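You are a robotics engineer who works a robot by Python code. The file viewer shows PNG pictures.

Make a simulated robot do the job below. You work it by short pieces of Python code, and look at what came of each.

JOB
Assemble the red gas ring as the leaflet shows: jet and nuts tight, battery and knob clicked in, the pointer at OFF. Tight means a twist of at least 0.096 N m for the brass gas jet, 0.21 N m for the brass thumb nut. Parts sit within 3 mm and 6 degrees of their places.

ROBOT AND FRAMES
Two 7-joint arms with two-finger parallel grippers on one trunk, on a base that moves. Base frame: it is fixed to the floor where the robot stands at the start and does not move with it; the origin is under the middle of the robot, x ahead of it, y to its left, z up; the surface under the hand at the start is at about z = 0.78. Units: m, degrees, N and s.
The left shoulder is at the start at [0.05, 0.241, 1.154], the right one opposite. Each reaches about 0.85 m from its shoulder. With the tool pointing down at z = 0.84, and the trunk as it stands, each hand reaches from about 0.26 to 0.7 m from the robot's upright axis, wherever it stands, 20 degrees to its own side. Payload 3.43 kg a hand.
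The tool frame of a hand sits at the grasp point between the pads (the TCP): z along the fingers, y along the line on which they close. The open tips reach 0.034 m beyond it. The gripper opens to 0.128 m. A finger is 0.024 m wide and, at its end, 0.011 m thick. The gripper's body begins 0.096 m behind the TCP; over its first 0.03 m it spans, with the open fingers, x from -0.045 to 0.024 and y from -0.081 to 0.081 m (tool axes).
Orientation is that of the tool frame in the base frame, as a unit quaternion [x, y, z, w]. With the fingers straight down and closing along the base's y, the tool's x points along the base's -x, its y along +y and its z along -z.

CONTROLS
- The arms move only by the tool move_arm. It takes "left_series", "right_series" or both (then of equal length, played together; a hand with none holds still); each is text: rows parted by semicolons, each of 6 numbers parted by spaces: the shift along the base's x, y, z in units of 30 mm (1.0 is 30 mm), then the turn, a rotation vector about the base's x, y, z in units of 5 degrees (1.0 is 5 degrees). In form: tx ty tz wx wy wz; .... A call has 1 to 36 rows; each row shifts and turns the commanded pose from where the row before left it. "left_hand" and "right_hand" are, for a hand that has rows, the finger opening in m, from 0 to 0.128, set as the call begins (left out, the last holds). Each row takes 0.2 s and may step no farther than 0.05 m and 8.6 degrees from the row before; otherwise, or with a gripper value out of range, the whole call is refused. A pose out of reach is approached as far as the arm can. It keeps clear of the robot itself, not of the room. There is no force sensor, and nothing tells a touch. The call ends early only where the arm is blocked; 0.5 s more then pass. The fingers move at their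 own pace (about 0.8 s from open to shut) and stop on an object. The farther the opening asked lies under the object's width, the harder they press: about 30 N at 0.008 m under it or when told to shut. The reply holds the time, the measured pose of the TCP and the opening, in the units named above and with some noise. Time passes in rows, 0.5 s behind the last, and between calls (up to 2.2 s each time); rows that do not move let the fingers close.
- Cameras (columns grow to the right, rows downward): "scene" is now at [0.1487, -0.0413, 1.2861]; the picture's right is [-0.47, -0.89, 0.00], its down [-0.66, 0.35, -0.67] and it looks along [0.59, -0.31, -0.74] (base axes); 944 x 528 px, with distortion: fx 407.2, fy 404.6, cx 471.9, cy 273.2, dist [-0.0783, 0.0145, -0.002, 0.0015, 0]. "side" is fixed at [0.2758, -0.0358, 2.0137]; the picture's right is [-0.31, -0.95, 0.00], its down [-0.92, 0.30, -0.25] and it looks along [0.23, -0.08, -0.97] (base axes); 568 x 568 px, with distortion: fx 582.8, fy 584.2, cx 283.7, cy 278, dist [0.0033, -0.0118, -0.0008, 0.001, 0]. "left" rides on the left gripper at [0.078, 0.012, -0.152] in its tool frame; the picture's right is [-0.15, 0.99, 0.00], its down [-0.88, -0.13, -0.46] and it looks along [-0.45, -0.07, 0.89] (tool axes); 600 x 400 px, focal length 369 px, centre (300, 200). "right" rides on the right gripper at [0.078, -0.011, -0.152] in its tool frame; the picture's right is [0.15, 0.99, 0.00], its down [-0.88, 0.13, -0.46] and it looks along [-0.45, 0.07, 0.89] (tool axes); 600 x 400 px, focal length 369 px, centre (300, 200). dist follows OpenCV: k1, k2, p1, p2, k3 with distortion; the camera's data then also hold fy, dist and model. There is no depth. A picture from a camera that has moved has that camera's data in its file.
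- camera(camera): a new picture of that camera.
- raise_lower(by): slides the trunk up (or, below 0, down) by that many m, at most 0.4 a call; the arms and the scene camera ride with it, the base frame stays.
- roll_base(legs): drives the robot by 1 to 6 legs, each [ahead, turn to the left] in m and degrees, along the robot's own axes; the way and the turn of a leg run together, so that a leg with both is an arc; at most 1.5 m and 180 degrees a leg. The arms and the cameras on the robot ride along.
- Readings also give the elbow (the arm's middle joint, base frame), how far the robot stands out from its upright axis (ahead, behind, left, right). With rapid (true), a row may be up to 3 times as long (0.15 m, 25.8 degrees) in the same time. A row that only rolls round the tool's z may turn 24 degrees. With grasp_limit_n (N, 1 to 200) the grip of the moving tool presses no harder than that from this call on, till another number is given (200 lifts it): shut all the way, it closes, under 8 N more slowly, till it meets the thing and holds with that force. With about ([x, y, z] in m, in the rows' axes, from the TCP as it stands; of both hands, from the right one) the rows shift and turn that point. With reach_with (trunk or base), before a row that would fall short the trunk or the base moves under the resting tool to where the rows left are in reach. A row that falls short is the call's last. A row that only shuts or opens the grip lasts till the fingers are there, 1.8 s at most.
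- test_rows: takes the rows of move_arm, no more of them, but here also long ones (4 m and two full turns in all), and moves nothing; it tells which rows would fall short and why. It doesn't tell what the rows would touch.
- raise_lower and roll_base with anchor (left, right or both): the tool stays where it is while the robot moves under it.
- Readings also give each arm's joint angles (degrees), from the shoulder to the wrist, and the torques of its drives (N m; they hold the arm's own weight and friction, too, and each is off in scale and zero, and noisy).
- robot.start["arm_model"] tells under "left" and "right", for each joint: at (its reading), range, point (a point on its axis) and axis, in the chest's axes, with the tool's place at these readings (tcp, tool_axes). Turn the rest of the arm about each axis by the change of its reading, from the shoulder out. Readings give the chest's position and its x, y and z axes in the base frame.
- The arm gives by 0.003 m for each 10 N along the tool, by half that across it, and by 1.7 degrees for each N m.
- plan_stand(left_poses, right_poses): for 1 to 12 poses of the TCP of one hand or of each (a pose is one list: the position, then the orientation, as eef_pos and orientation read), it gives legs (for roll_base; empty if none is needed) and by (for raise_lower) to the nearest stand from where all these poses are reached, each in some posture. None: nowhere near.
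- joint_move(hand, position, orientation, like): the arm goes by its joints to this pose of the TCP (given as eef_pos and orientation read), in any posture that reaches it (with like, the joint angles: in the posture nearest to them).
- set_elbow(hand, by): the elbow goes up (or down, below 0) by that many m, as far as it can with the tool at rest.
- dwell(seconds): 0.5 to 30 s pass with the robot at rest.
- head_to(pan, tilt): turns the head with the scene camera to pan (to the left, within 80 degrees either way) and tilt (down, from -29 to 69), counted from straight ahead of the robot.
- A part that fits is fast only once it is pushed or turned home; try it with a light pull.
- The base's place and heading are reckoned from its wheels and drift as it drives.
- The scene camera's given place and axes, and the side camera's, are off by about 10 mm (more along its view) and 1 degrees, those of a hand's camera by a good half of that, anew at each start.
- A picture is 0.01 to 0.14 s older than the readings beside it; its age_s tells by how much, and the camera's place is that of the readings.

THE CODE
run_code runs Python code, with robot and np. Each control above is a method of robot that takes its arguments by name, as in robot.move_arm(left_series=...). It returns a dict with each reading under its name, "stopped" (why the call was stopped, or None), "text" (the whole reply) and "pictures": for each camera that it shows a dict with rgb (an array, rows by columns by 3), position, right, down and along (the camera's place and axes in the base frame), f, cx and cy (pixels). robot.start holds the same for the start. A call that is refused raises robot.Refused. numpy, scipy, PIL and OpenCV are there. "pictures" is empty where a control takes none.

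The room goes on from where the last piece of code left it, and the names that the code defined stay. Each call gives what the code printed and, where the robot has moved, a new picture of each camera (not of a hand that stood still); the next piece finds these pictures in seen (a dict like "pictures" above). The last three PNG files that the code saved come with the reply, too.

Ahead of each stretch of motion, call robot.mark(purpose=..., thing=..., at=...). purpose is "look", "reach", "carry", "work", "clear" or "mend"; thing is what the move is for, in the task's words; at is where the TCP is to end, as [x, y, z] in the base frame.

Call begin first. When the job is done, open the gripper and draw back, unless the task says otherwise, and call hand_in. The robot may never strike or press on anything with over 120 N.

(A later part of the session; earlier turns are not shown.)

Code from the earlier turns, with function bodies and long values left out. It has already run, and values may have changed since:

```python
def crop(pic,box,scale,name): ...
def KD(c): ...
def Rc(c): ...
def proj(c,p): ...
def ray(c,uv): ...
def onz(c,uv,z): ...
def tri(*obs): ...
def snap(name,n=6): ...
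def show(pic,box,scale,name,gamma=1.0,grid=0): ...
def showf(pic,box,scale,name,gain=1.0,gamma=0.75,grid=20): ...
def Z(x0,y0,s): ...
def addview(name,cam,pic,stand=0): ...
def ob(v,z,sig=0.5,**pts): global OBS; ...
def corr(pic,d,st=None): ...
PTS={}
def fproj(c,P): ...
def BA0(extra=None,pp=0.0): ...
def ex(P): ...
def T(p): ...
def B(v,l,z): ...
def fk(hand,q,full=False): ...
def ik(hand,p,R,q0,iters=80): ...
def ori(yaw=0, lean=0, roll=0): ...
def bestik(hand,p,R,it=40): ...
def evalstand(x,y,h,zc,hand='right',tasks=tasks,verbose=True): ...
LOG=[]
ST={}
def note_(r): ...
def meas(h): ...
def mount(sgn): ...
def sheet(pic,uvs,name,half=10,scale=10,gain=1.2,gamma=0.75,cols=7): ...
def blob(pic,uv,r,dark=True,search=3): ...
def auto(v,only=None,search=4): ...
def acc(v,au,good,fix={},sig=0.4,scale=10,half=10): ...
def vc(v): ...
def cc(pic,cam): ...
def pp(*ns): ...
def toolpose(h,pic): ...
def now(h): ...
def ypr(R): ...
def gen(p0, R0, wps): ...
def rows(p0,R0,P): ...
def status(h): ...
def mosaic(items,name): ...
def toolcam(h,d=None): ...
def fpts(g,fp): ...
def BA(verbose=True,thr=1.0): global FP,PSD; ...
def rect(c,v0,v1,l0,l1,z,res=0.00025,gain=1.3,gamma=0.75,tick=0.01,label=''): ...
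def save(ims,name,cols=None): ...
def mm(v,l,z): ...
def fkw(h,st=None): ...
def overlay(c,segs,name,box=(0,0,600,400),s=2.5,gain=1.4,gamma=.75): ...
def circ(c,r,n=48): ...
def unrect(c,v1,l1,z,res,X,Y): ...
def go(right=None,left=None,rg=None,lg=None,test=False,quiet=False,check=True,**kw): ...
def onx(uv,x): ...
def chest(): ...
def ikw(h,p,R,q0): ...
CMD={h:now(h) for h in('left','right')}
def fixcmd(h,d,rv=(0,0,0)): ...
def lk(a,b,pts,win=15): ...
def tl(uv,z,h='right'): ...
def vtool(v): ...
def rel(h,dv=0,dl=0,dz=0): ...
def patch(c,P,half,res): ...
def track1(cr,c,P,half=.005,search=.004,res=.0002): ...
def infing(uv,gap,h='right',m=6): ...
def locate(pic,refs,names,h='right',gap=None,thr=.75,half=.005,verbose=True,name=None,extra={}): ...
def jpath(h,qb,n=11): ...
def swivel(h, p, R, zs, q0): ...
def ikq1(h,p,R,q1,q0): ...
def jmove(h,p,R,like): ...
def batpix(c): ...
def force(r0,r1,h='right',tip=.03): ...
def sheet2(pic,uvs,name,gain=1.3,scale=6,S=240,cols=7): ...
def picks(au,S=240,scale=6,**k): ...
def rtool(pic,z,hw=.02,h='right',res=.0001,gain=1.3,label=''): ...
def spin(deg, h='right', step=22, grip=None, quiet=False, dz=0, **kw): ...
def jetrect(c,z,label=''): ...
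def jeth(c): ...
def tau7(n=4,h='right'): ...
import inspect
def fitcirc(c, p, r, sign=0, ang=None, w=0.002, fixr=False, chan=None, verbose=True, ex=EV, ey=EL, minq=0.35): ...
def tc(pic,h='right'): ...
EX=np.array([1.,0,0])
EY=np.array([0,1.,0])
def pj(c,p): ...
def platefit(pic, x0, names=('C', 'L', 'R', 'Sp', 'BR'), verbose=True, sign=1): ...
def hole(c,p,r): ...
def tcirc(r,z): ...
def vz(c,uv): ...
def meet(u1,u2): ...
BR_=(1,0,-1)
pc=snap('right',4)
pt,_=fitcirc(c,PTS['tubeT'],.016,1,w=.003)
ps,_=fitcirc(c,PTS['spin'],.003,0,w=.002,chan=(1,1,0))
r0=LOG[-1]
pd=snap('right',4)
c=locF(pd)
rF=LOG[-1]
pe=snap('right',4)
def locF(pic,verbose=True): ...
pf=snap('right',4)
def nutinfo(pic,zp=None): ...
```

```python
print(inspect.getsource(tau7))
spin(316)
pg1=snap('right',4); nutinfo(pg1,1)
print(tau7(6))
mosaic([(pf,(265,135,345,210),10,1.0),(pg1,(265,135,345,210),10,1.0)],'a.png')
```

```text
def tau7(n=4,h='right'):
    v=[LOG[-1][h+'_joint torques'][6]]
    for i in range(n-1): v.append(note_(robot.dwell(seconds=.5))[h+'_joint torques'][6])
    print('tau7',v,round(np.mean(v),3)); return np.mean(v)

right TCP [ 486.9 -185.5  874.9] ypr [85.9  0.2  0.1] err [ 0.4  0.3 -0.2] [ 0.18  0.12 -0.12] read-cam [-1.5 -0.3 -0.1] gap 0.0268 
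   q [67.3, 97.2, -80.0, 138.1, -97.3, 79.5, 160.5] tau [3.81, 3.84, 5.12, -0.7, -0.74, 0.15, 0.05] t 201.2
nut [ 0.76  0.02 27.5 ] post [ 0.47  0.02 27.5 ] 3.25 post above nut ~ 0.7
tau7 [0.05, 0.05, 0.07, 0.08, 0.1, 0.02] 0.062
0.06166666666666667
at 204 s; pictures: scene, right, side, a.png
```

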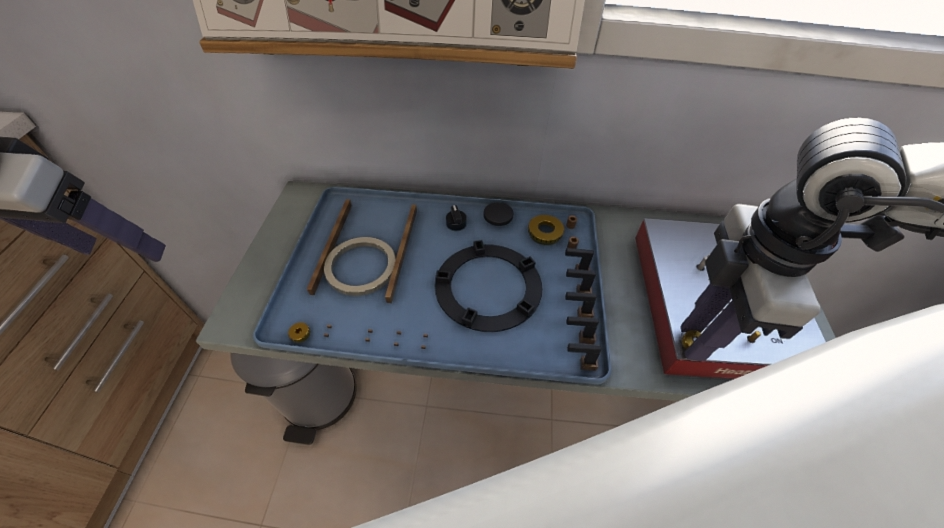

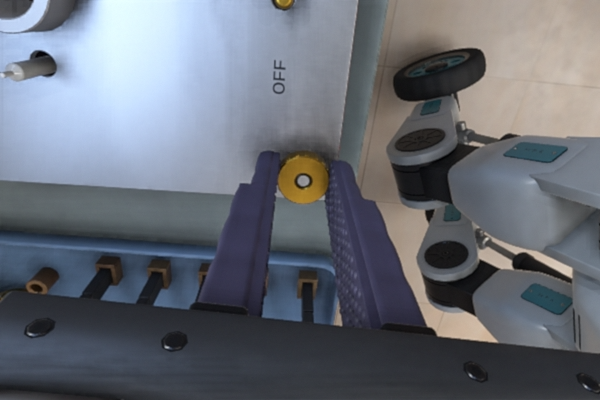

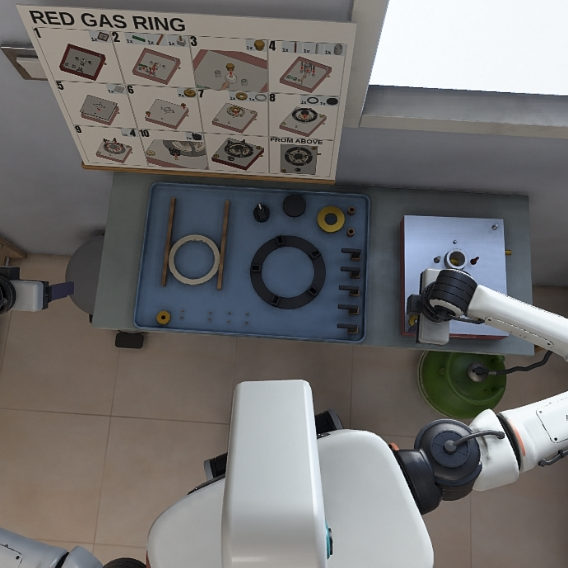

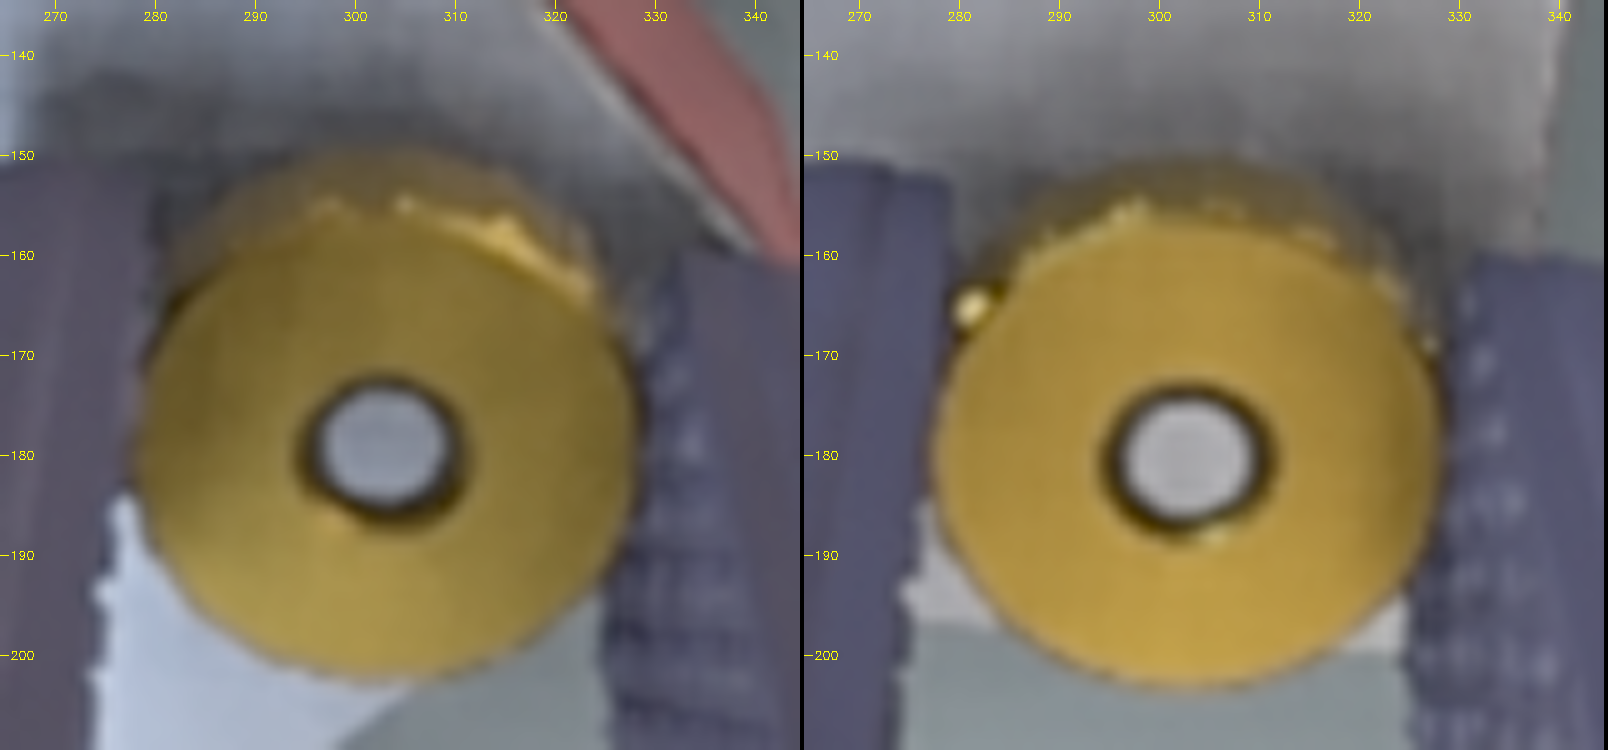

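```python
pics=[pg1]
for k in range(2):
    spin(-316,grip=.036,quiet=True,step=23.5)
    spin(316,grip=0.0,dz=-1.1,grasp_limit_n=20,step=23.5)
    p_=snap('right',4); pics.append(p_); nutinfo(p_,k+2)
    if LOG[-1]['right_joint torques'][6]>.17: break
mosaic([(p_,(265,135,345,210),8,1.0) for p_ in pics],'a.png')
```

```text
right TCP [ 486.9 -184.1  872.7] ypr [85.6  0.4  0.1] err [ 0.3  1.8 -1.2] [ 0.45  0.07 -0.4 ] read-cam [-2.2  0.7  0.3] gap 0.0267 
   q [64.5, 97.4, -78.0, 138.0, -97.6, 78.4, 160.8] tau [4.07, 4.39, 5.97, -0.25, -0.76, 0.49, 0.13] t 212.7
nut [ 0.14  0.13 27.5 ] post [-0.62  0.22 27.5 ] 3.21 post above nut ~ 1.7
right TCP [ 486.5 -184.8  871.1] ypr [85.6  0.3  0.1] err [-0.1  1.1 -1.8] [ 0.33  0.1  -0.37] read-cam [-2.  -0.8  1.5] gap 0.0267 
   q [57.2, 97.6, -70.9, 138.1, -97.1, 77.8, 160.9] tau [4.86, 4.2, 6.3, -0.62, -0.46, -0.25, 0.08] t 221.4
nut [-0.35  0.12 27.5 ] post [-1.58  0.31 27.5 ] 3.22 post above nut ~ 2.8
at 221 s; pictures: scene, right, side, a.png
```

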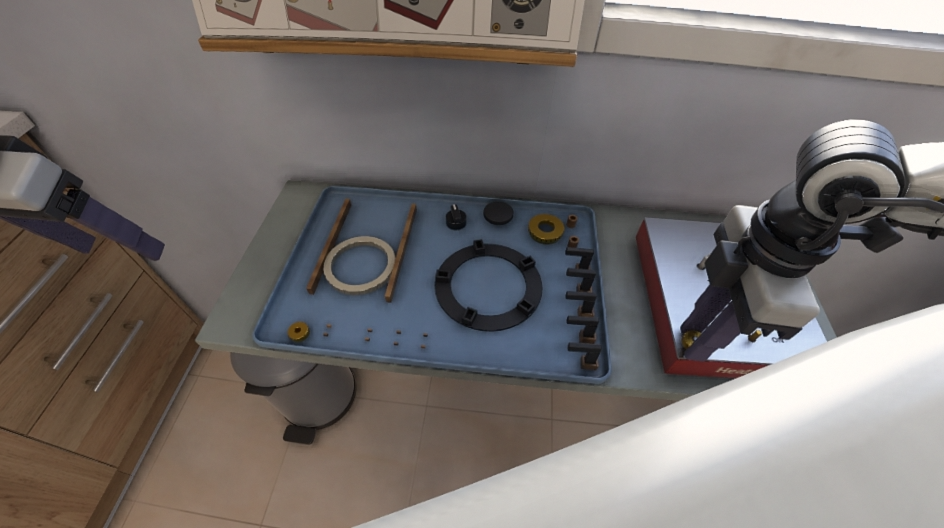

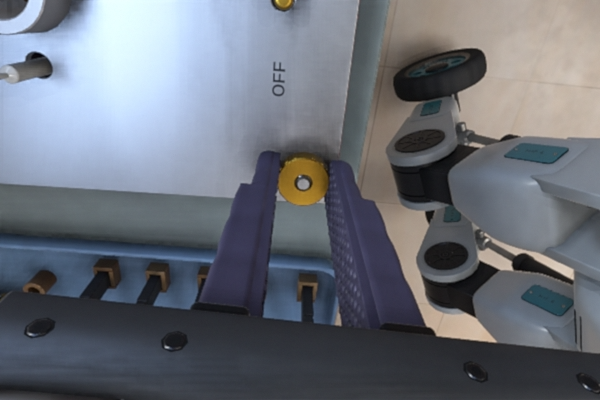

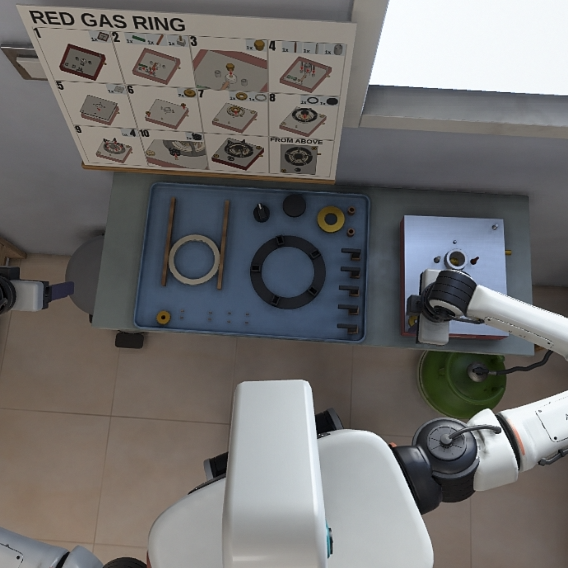

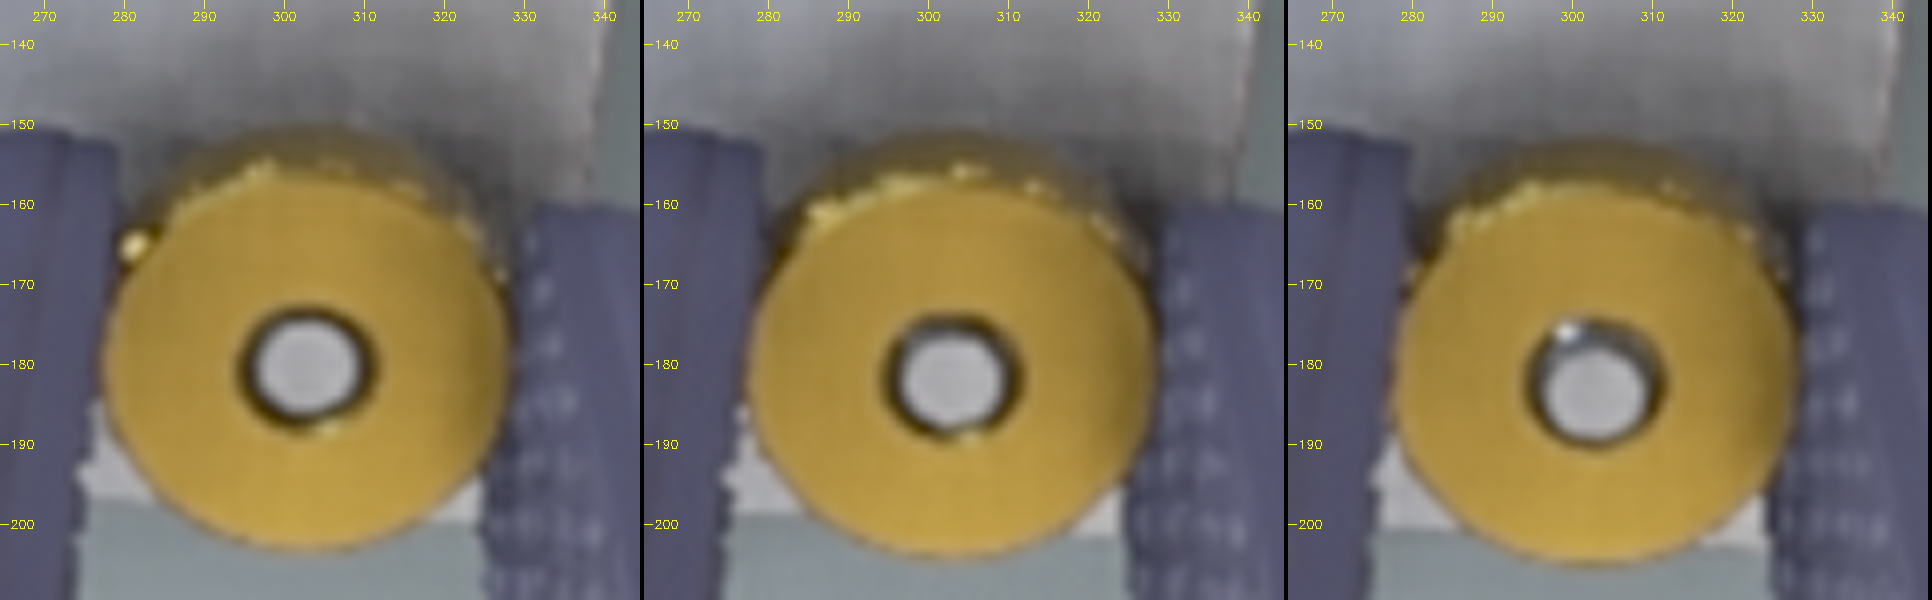

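```python
spin(-316,grip=.036,quiet=True,step=23.5)
spin(316,grip=0.0,dz=-.4,grasp_limit_n=200,step=23.5)
p_=snap('right',4); pics.append(p_); nutinfo(p_,4)
mosaic([(p_,(265,135,345,210),8,1.0) for p_ in pics[-2:]],'a.png')
```

```text
right TCP [ 484.8 -185.3  871.5] ypr [86.2  0.1  0.3] err [-1.7  0.6 -0.9] [0.08 0.33 0.16] read-cam [ 0.3 -0.4  0.3] gap 0.0272 
   q [50.7, 97.9, -64.0, 138.0, -96.1, 77.7, 160.6] tau [4.66, 4.83, 6.34, -0.39, -0.41, -0.24, 0.31] t 230.1
nut [-0.9  0.1 27.5] post [-2.3   0.42 27.5 ] 3.22 post above nut ~ 3.2
at 230 s; pictures: scene, side, a.png
```

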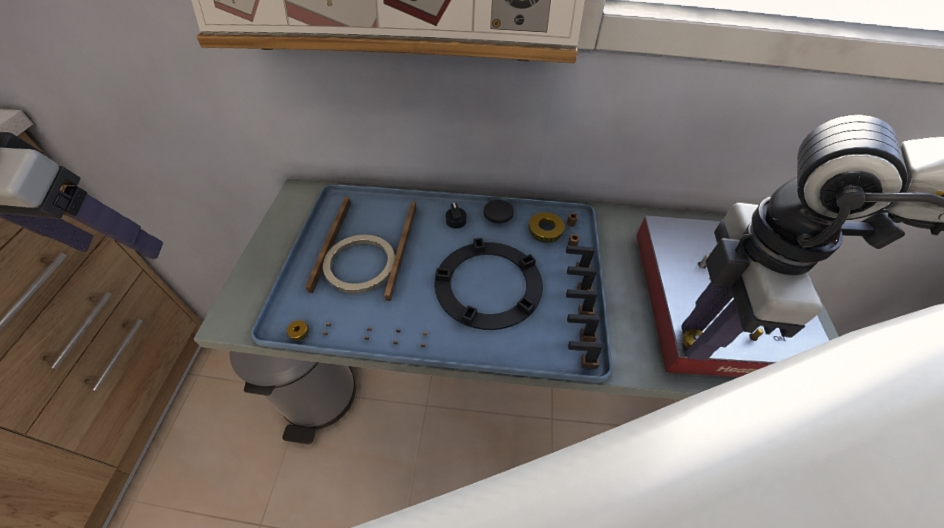

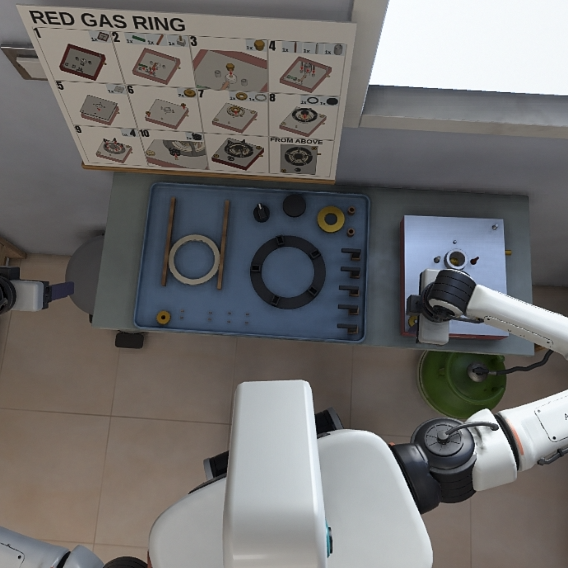

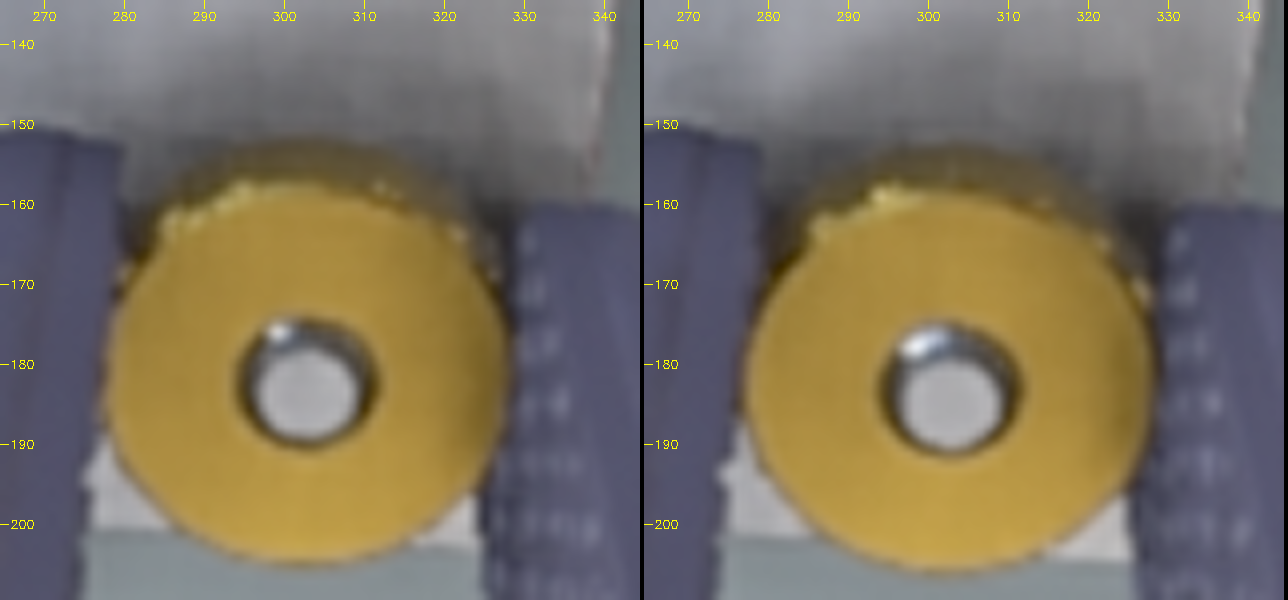

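```python
tau7(6)
for i in range(3):
    p,R=now('right'); print(np.round(ypr(R),2),np.round(ypr(CMD['right'][1]),2))
print([l['right_joint angles'][6] for l in LOG[-6:]], ST['chest position'] if 'chest position' in ST else [k for k in ST])
print([ (round(l['time'],1), l['right_joint torques'][6]) for l in LOG[-32:]])
```

```text
tau7 [0.31, 0.26, 0.17, -0.04, 0.06, 0.03] 0.132
[85.77  0.07  0.03] [86. -0.  0.]
[85.77  0.07  0.03] [86. -0.  0.]
[85.77  0.07  0.03] [86. -0.  0.]
[160.6, 160.7, 160.8, 160.9, 160.9, 161.0] [0.0975, 0.0029, 1.1513]
[(182.5, -0.01), (184.3, 0.07), (188.2, 0.1), (189.2, 0.0), (190.8, 0.04), (194.7, 0.09), (196.2, 0.02), (197.2, 0.05), (197.8, 0.06), (201.2, 0.05), (201.7, 0.05), (202.2, 0.07), (202.7, 0.08), (203.2, 0.1), (203.8, 0.02), (204.7, 0.1), (208.1, 0.03), (209.1, 0.09), (212.7, 0.13), (213.4, -0.02), (216.8, 0.01), (217.8, -0.02), (221.4, 0.08), (222.4, 0.0), (225.8, 0.1), (226.5, 0.01), (230.1, 0.31), (230.6, 0.26), (231.1, 0.17), (231.6, -0.04), (232.1, 0.06), (232.6, 0.03)]
at 233 s; pictures: scene, side
```

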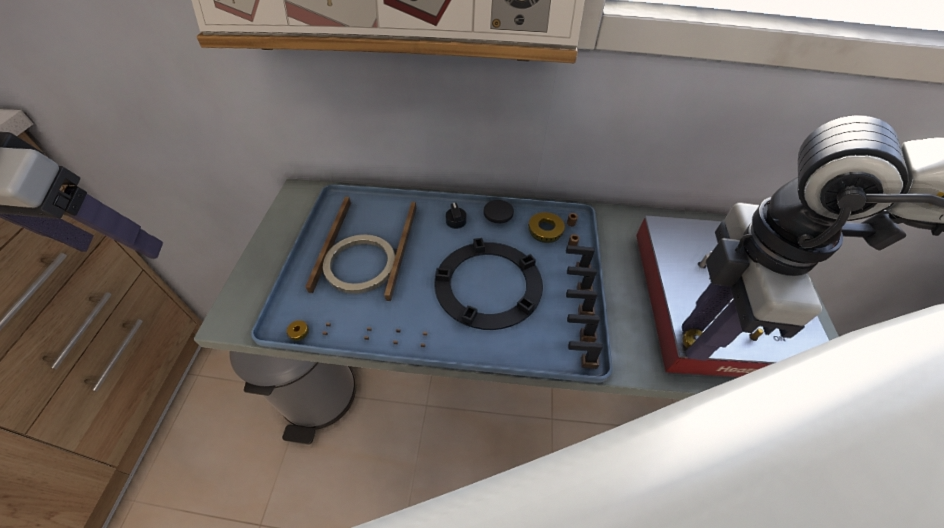

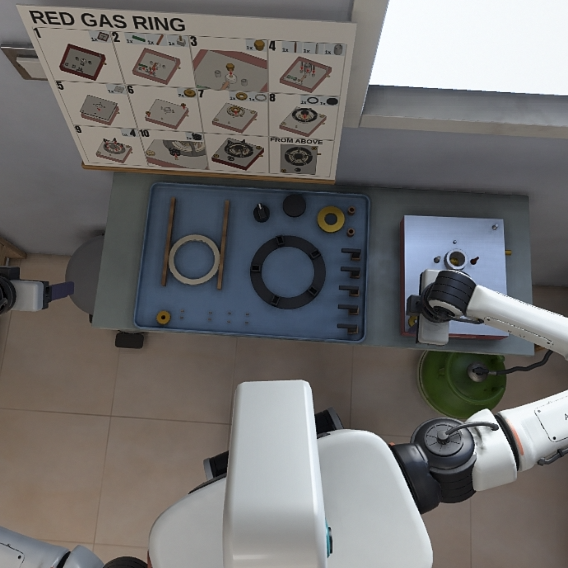

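```python
p0=CMD['right'][0]
Rn=ori(190,0)
pn=mm(480.6,334.5,824.8)
robot.mark(purpose='clear',thing='brass thumb nut',at=(p0+mm(0,0,32)).tolist())
go(right=[('wait',2),(p0+mm(0,0,32),None,.016)],rg=.042,quiet=True)
pN1=snap('right',4)
robot.mark(purpose='reach',thing='brass thumb nut',at=pn.tolist())
path=[(mm(488,-150,912),ori(94),.036),(mm(484,290,892),ori(182),.045),(pn+mm(0,-5,45),Rn,.045),(pn+mm(0,0,24),None,.022)]
go(right=path)
pa=snap('right',4)
showf(pa,(150,60,450,260),5,'a.png',1.2)
showf(pN1,(200,90,400,230),8,'b.png',1.0)
t=tc(pa)
for z in (.0515,):
    fitcirc(t,[0,0,z],.014,-1,ex=EX,ey=EY,w=.004,chan=BR_,ang=range(70,291,4))
```

```text
right TCP [482.1 334.8 846.1] ypr [-170.1    0.     0.1] err [ 1.5  0.3 -2.7] [-0.14  0.02 -0.11] read-cam [-1.7  0.1  1. ] gap 0.0417 
   q [76.7, -11.1, -84.2, 56.3, -105.5, 89.7, 81.6] tau [15.4, -2.23, 5.8, 1.22, 0.05, 0.16, 0.03] t 238.2
circle [-2.29 -0.3  51.5 ] r 13.89 n 56 res 0.05
at 238 s; pictures: scene, right, side, a.png, b.png
```

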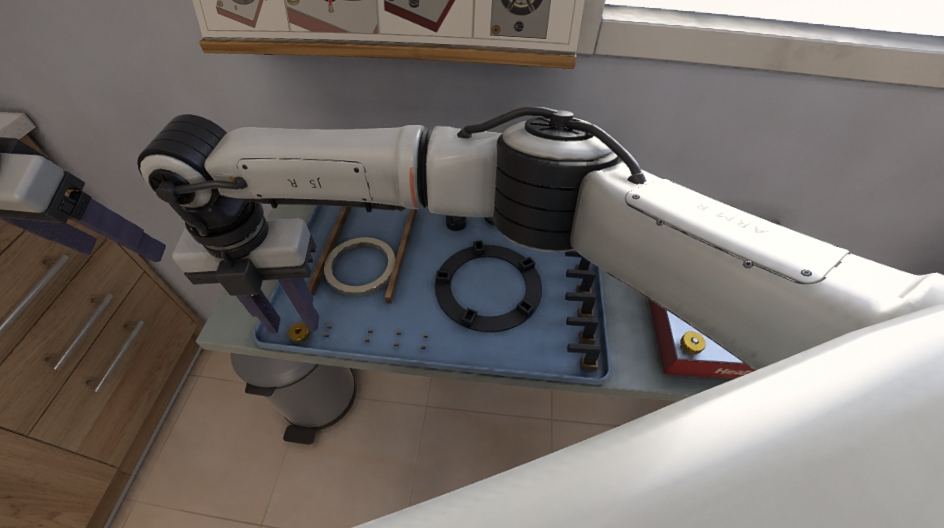

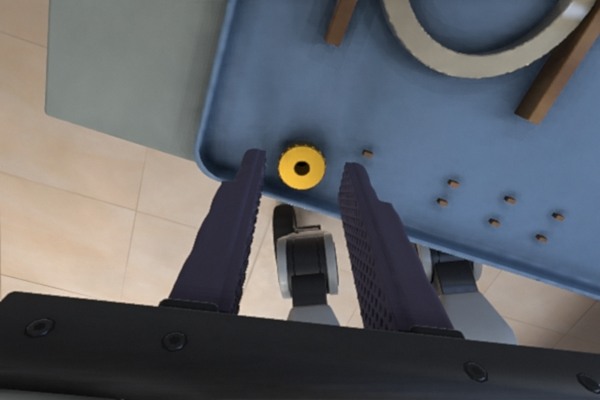

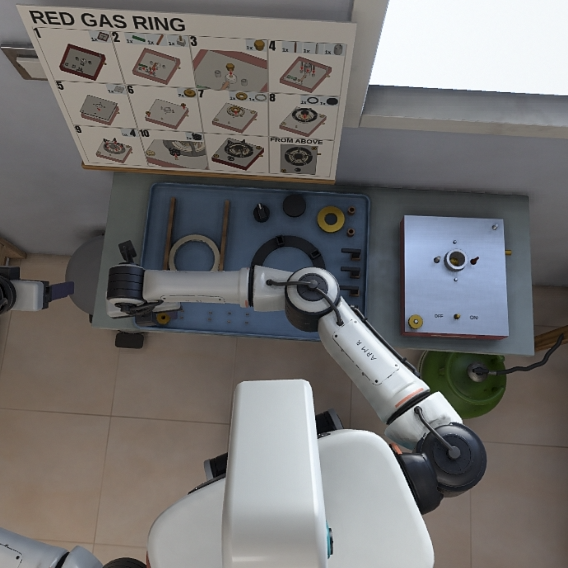

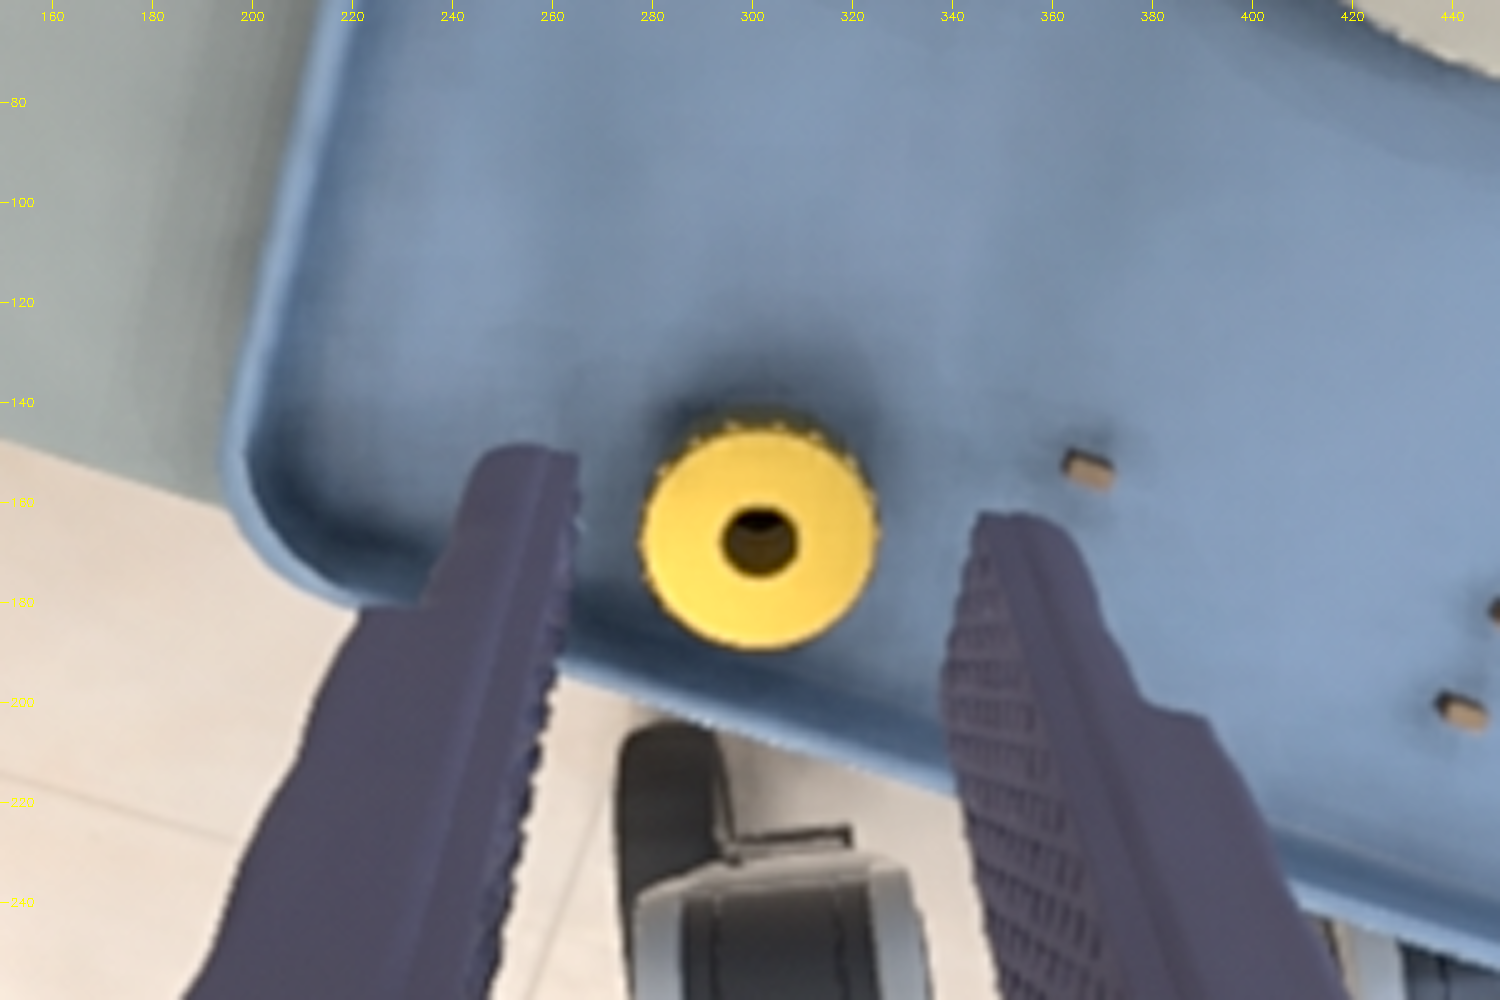

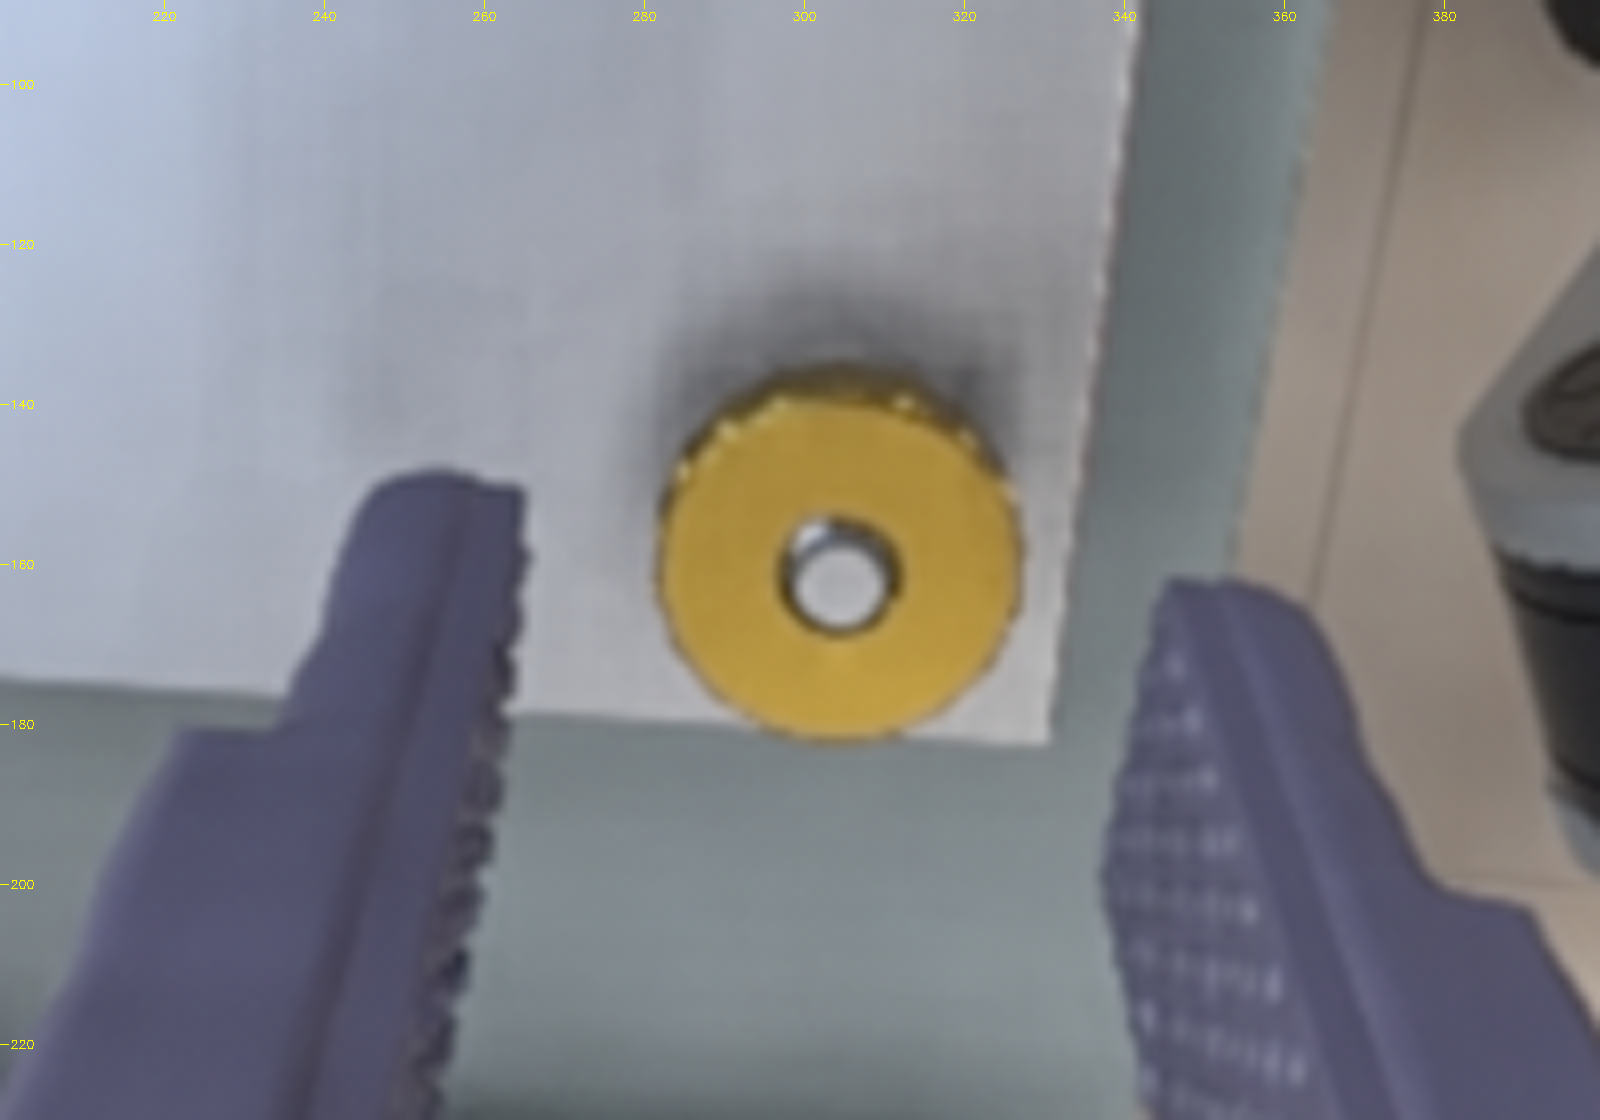

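```python
r0=LOG[-1]
pg=CMD['right'][0]+Rn@np.array([-.0026,-.0002,.0247])
go(right=[(pg+mm(0,0,8),None,.012),(pg,None,.004)],rg=.038,quiet=True)
print(force(r0,LOG[-1]))
go(right=[('wait',1)],rg=0.0,grasp_limit_n=16)
pb=snap('right',4)
t=tc(pb)
fitcirc(t,[0,0,.0275],.014,-1,ex=EX,ey=EY,w=.002,chan=BR_,ang=range(120,241,4),fixr=True); fitcirc(t,[0,0,.0275],.0045,1,ex=EX,ey=EY,w=.002,chan=(1,0,0))
showf(pb,(245,130,365,230),8,'a.png',1.1)
RB=ori(2,0)
tgt=PTS['postB']+mm(0,0,6)-RB@np.array([.0005,0,.0395])+mm(-.8,-.4,1)
p0=CMD['right'][0]
path=[(p0+mm(0,0,16),None,.016),(p0+mm(6,-35,60),ori(198),.035),(mm(560,-20,925),ori(275),.045,8.5),(mm(670,-300,925),ori(352),.04,8.5),(tgt+mm(-4,8,14),RB,.03,8.5),(tgt,None,.012)]
go(right=path,test=True)
```

```text
[-0.3 -0.4  0.2]
right TCP [478.6 335.4 823.8] ypr [-170.     0.     0.2] err [ 0.6  1.2 -0.3] [-0.21  0.   -0.  ] read-cam [-0.6  0.1  0.3] gap 0.0261 
   q [74.5, -11.7, -85.8, 55.0, -106.7, 87.4, 81.3] tau [15.51, -2.67, 5.73, 1.72, 0.02, 0.03, 0.09] t 240.5
circle [ 1.07 -0.05 27.5 ] r 14.0 n 31 res 0.04
circle [ 0.88  0.11 27.5 ] r 4.67 n 60 res 0.06
27 rows every row is in reach
at 241 s; pictures: scene, right, side, a.png
```

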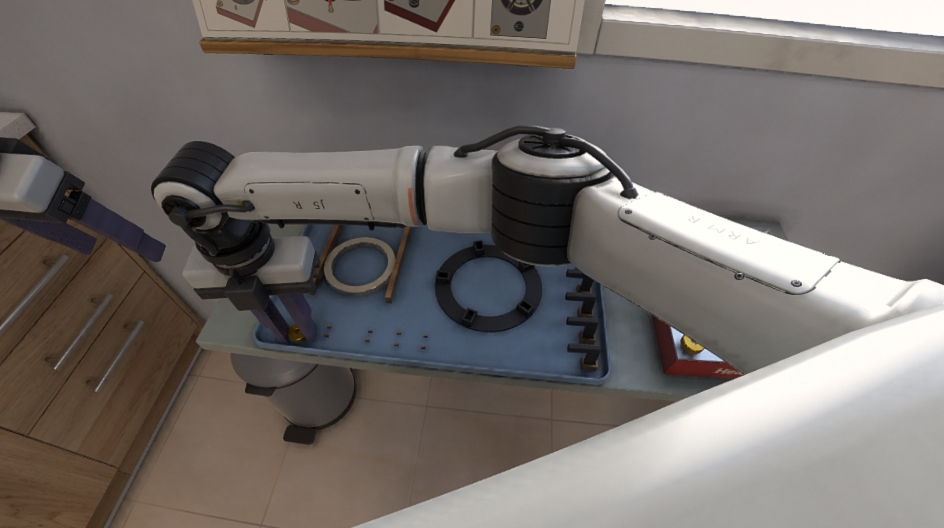

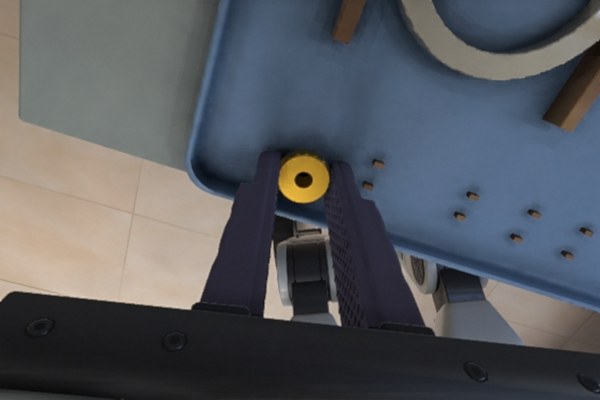

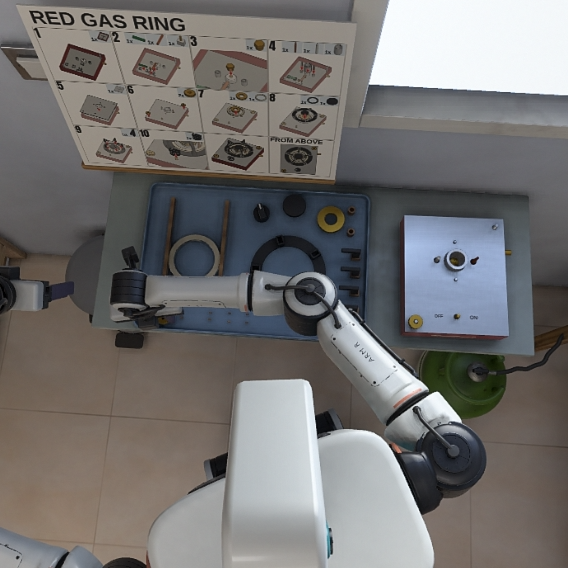

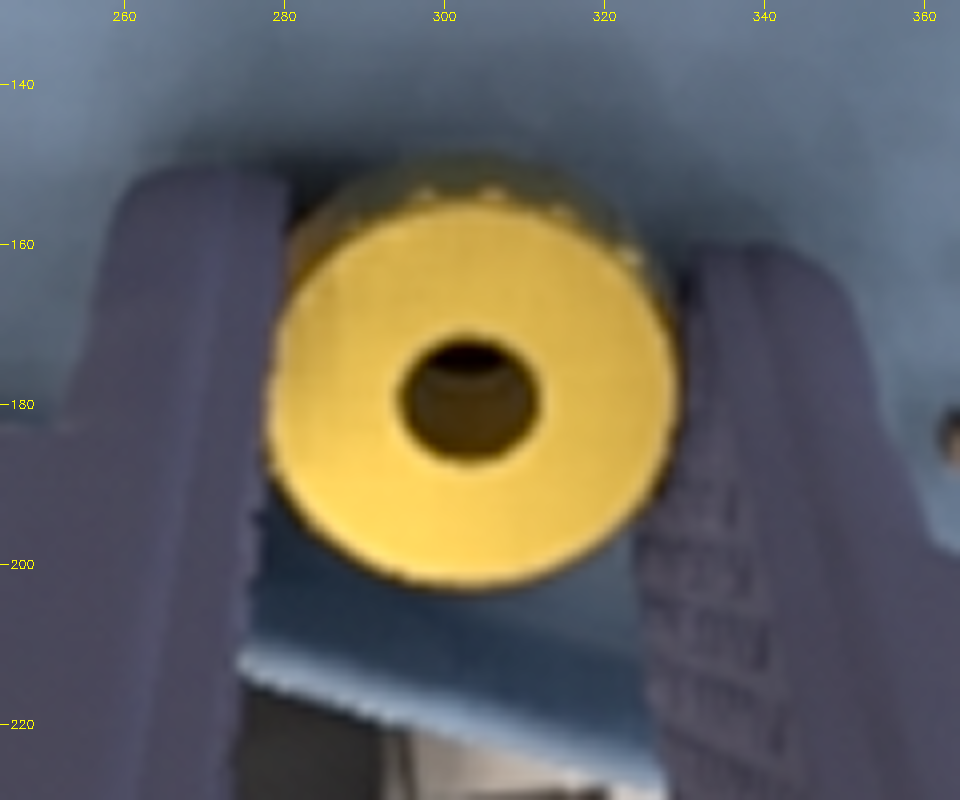

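```python
robot.mark(purpose='carry',thing='brass thumb nut',at=(tgt-mm(0,0,18)).tolist())
go(right=path)
pc=snap('right',4)
showf(pc,(0,0,600,400),2.5,'a.png',1.1)
s=snap('scene',4); showf(s,(700,170,840,280),10,'b.png',1.2)
d=snap('side',3); showf(d,(420,110,568,280),7,'c.png',1.2)
```

```text
right TCP [ 698.6 -356.   893. ] ypr [1.8 0.2 0. ] err [ 1.   0.  -0.5] [ 0.01 -0.17 -0.22] read-cam [-0.9 -0.5  0.4] gap 0.0259 
   q [70.8, 85.5, -74.3, 77.3, -90.8, 86.1, -165.5] tau [8.12, 3.99, 6.45, 0.58, -0.12, 0.04, 0.06] t 246.3
at 246 s; pictures: scene, right, side, a.png, b.png, c.png
```

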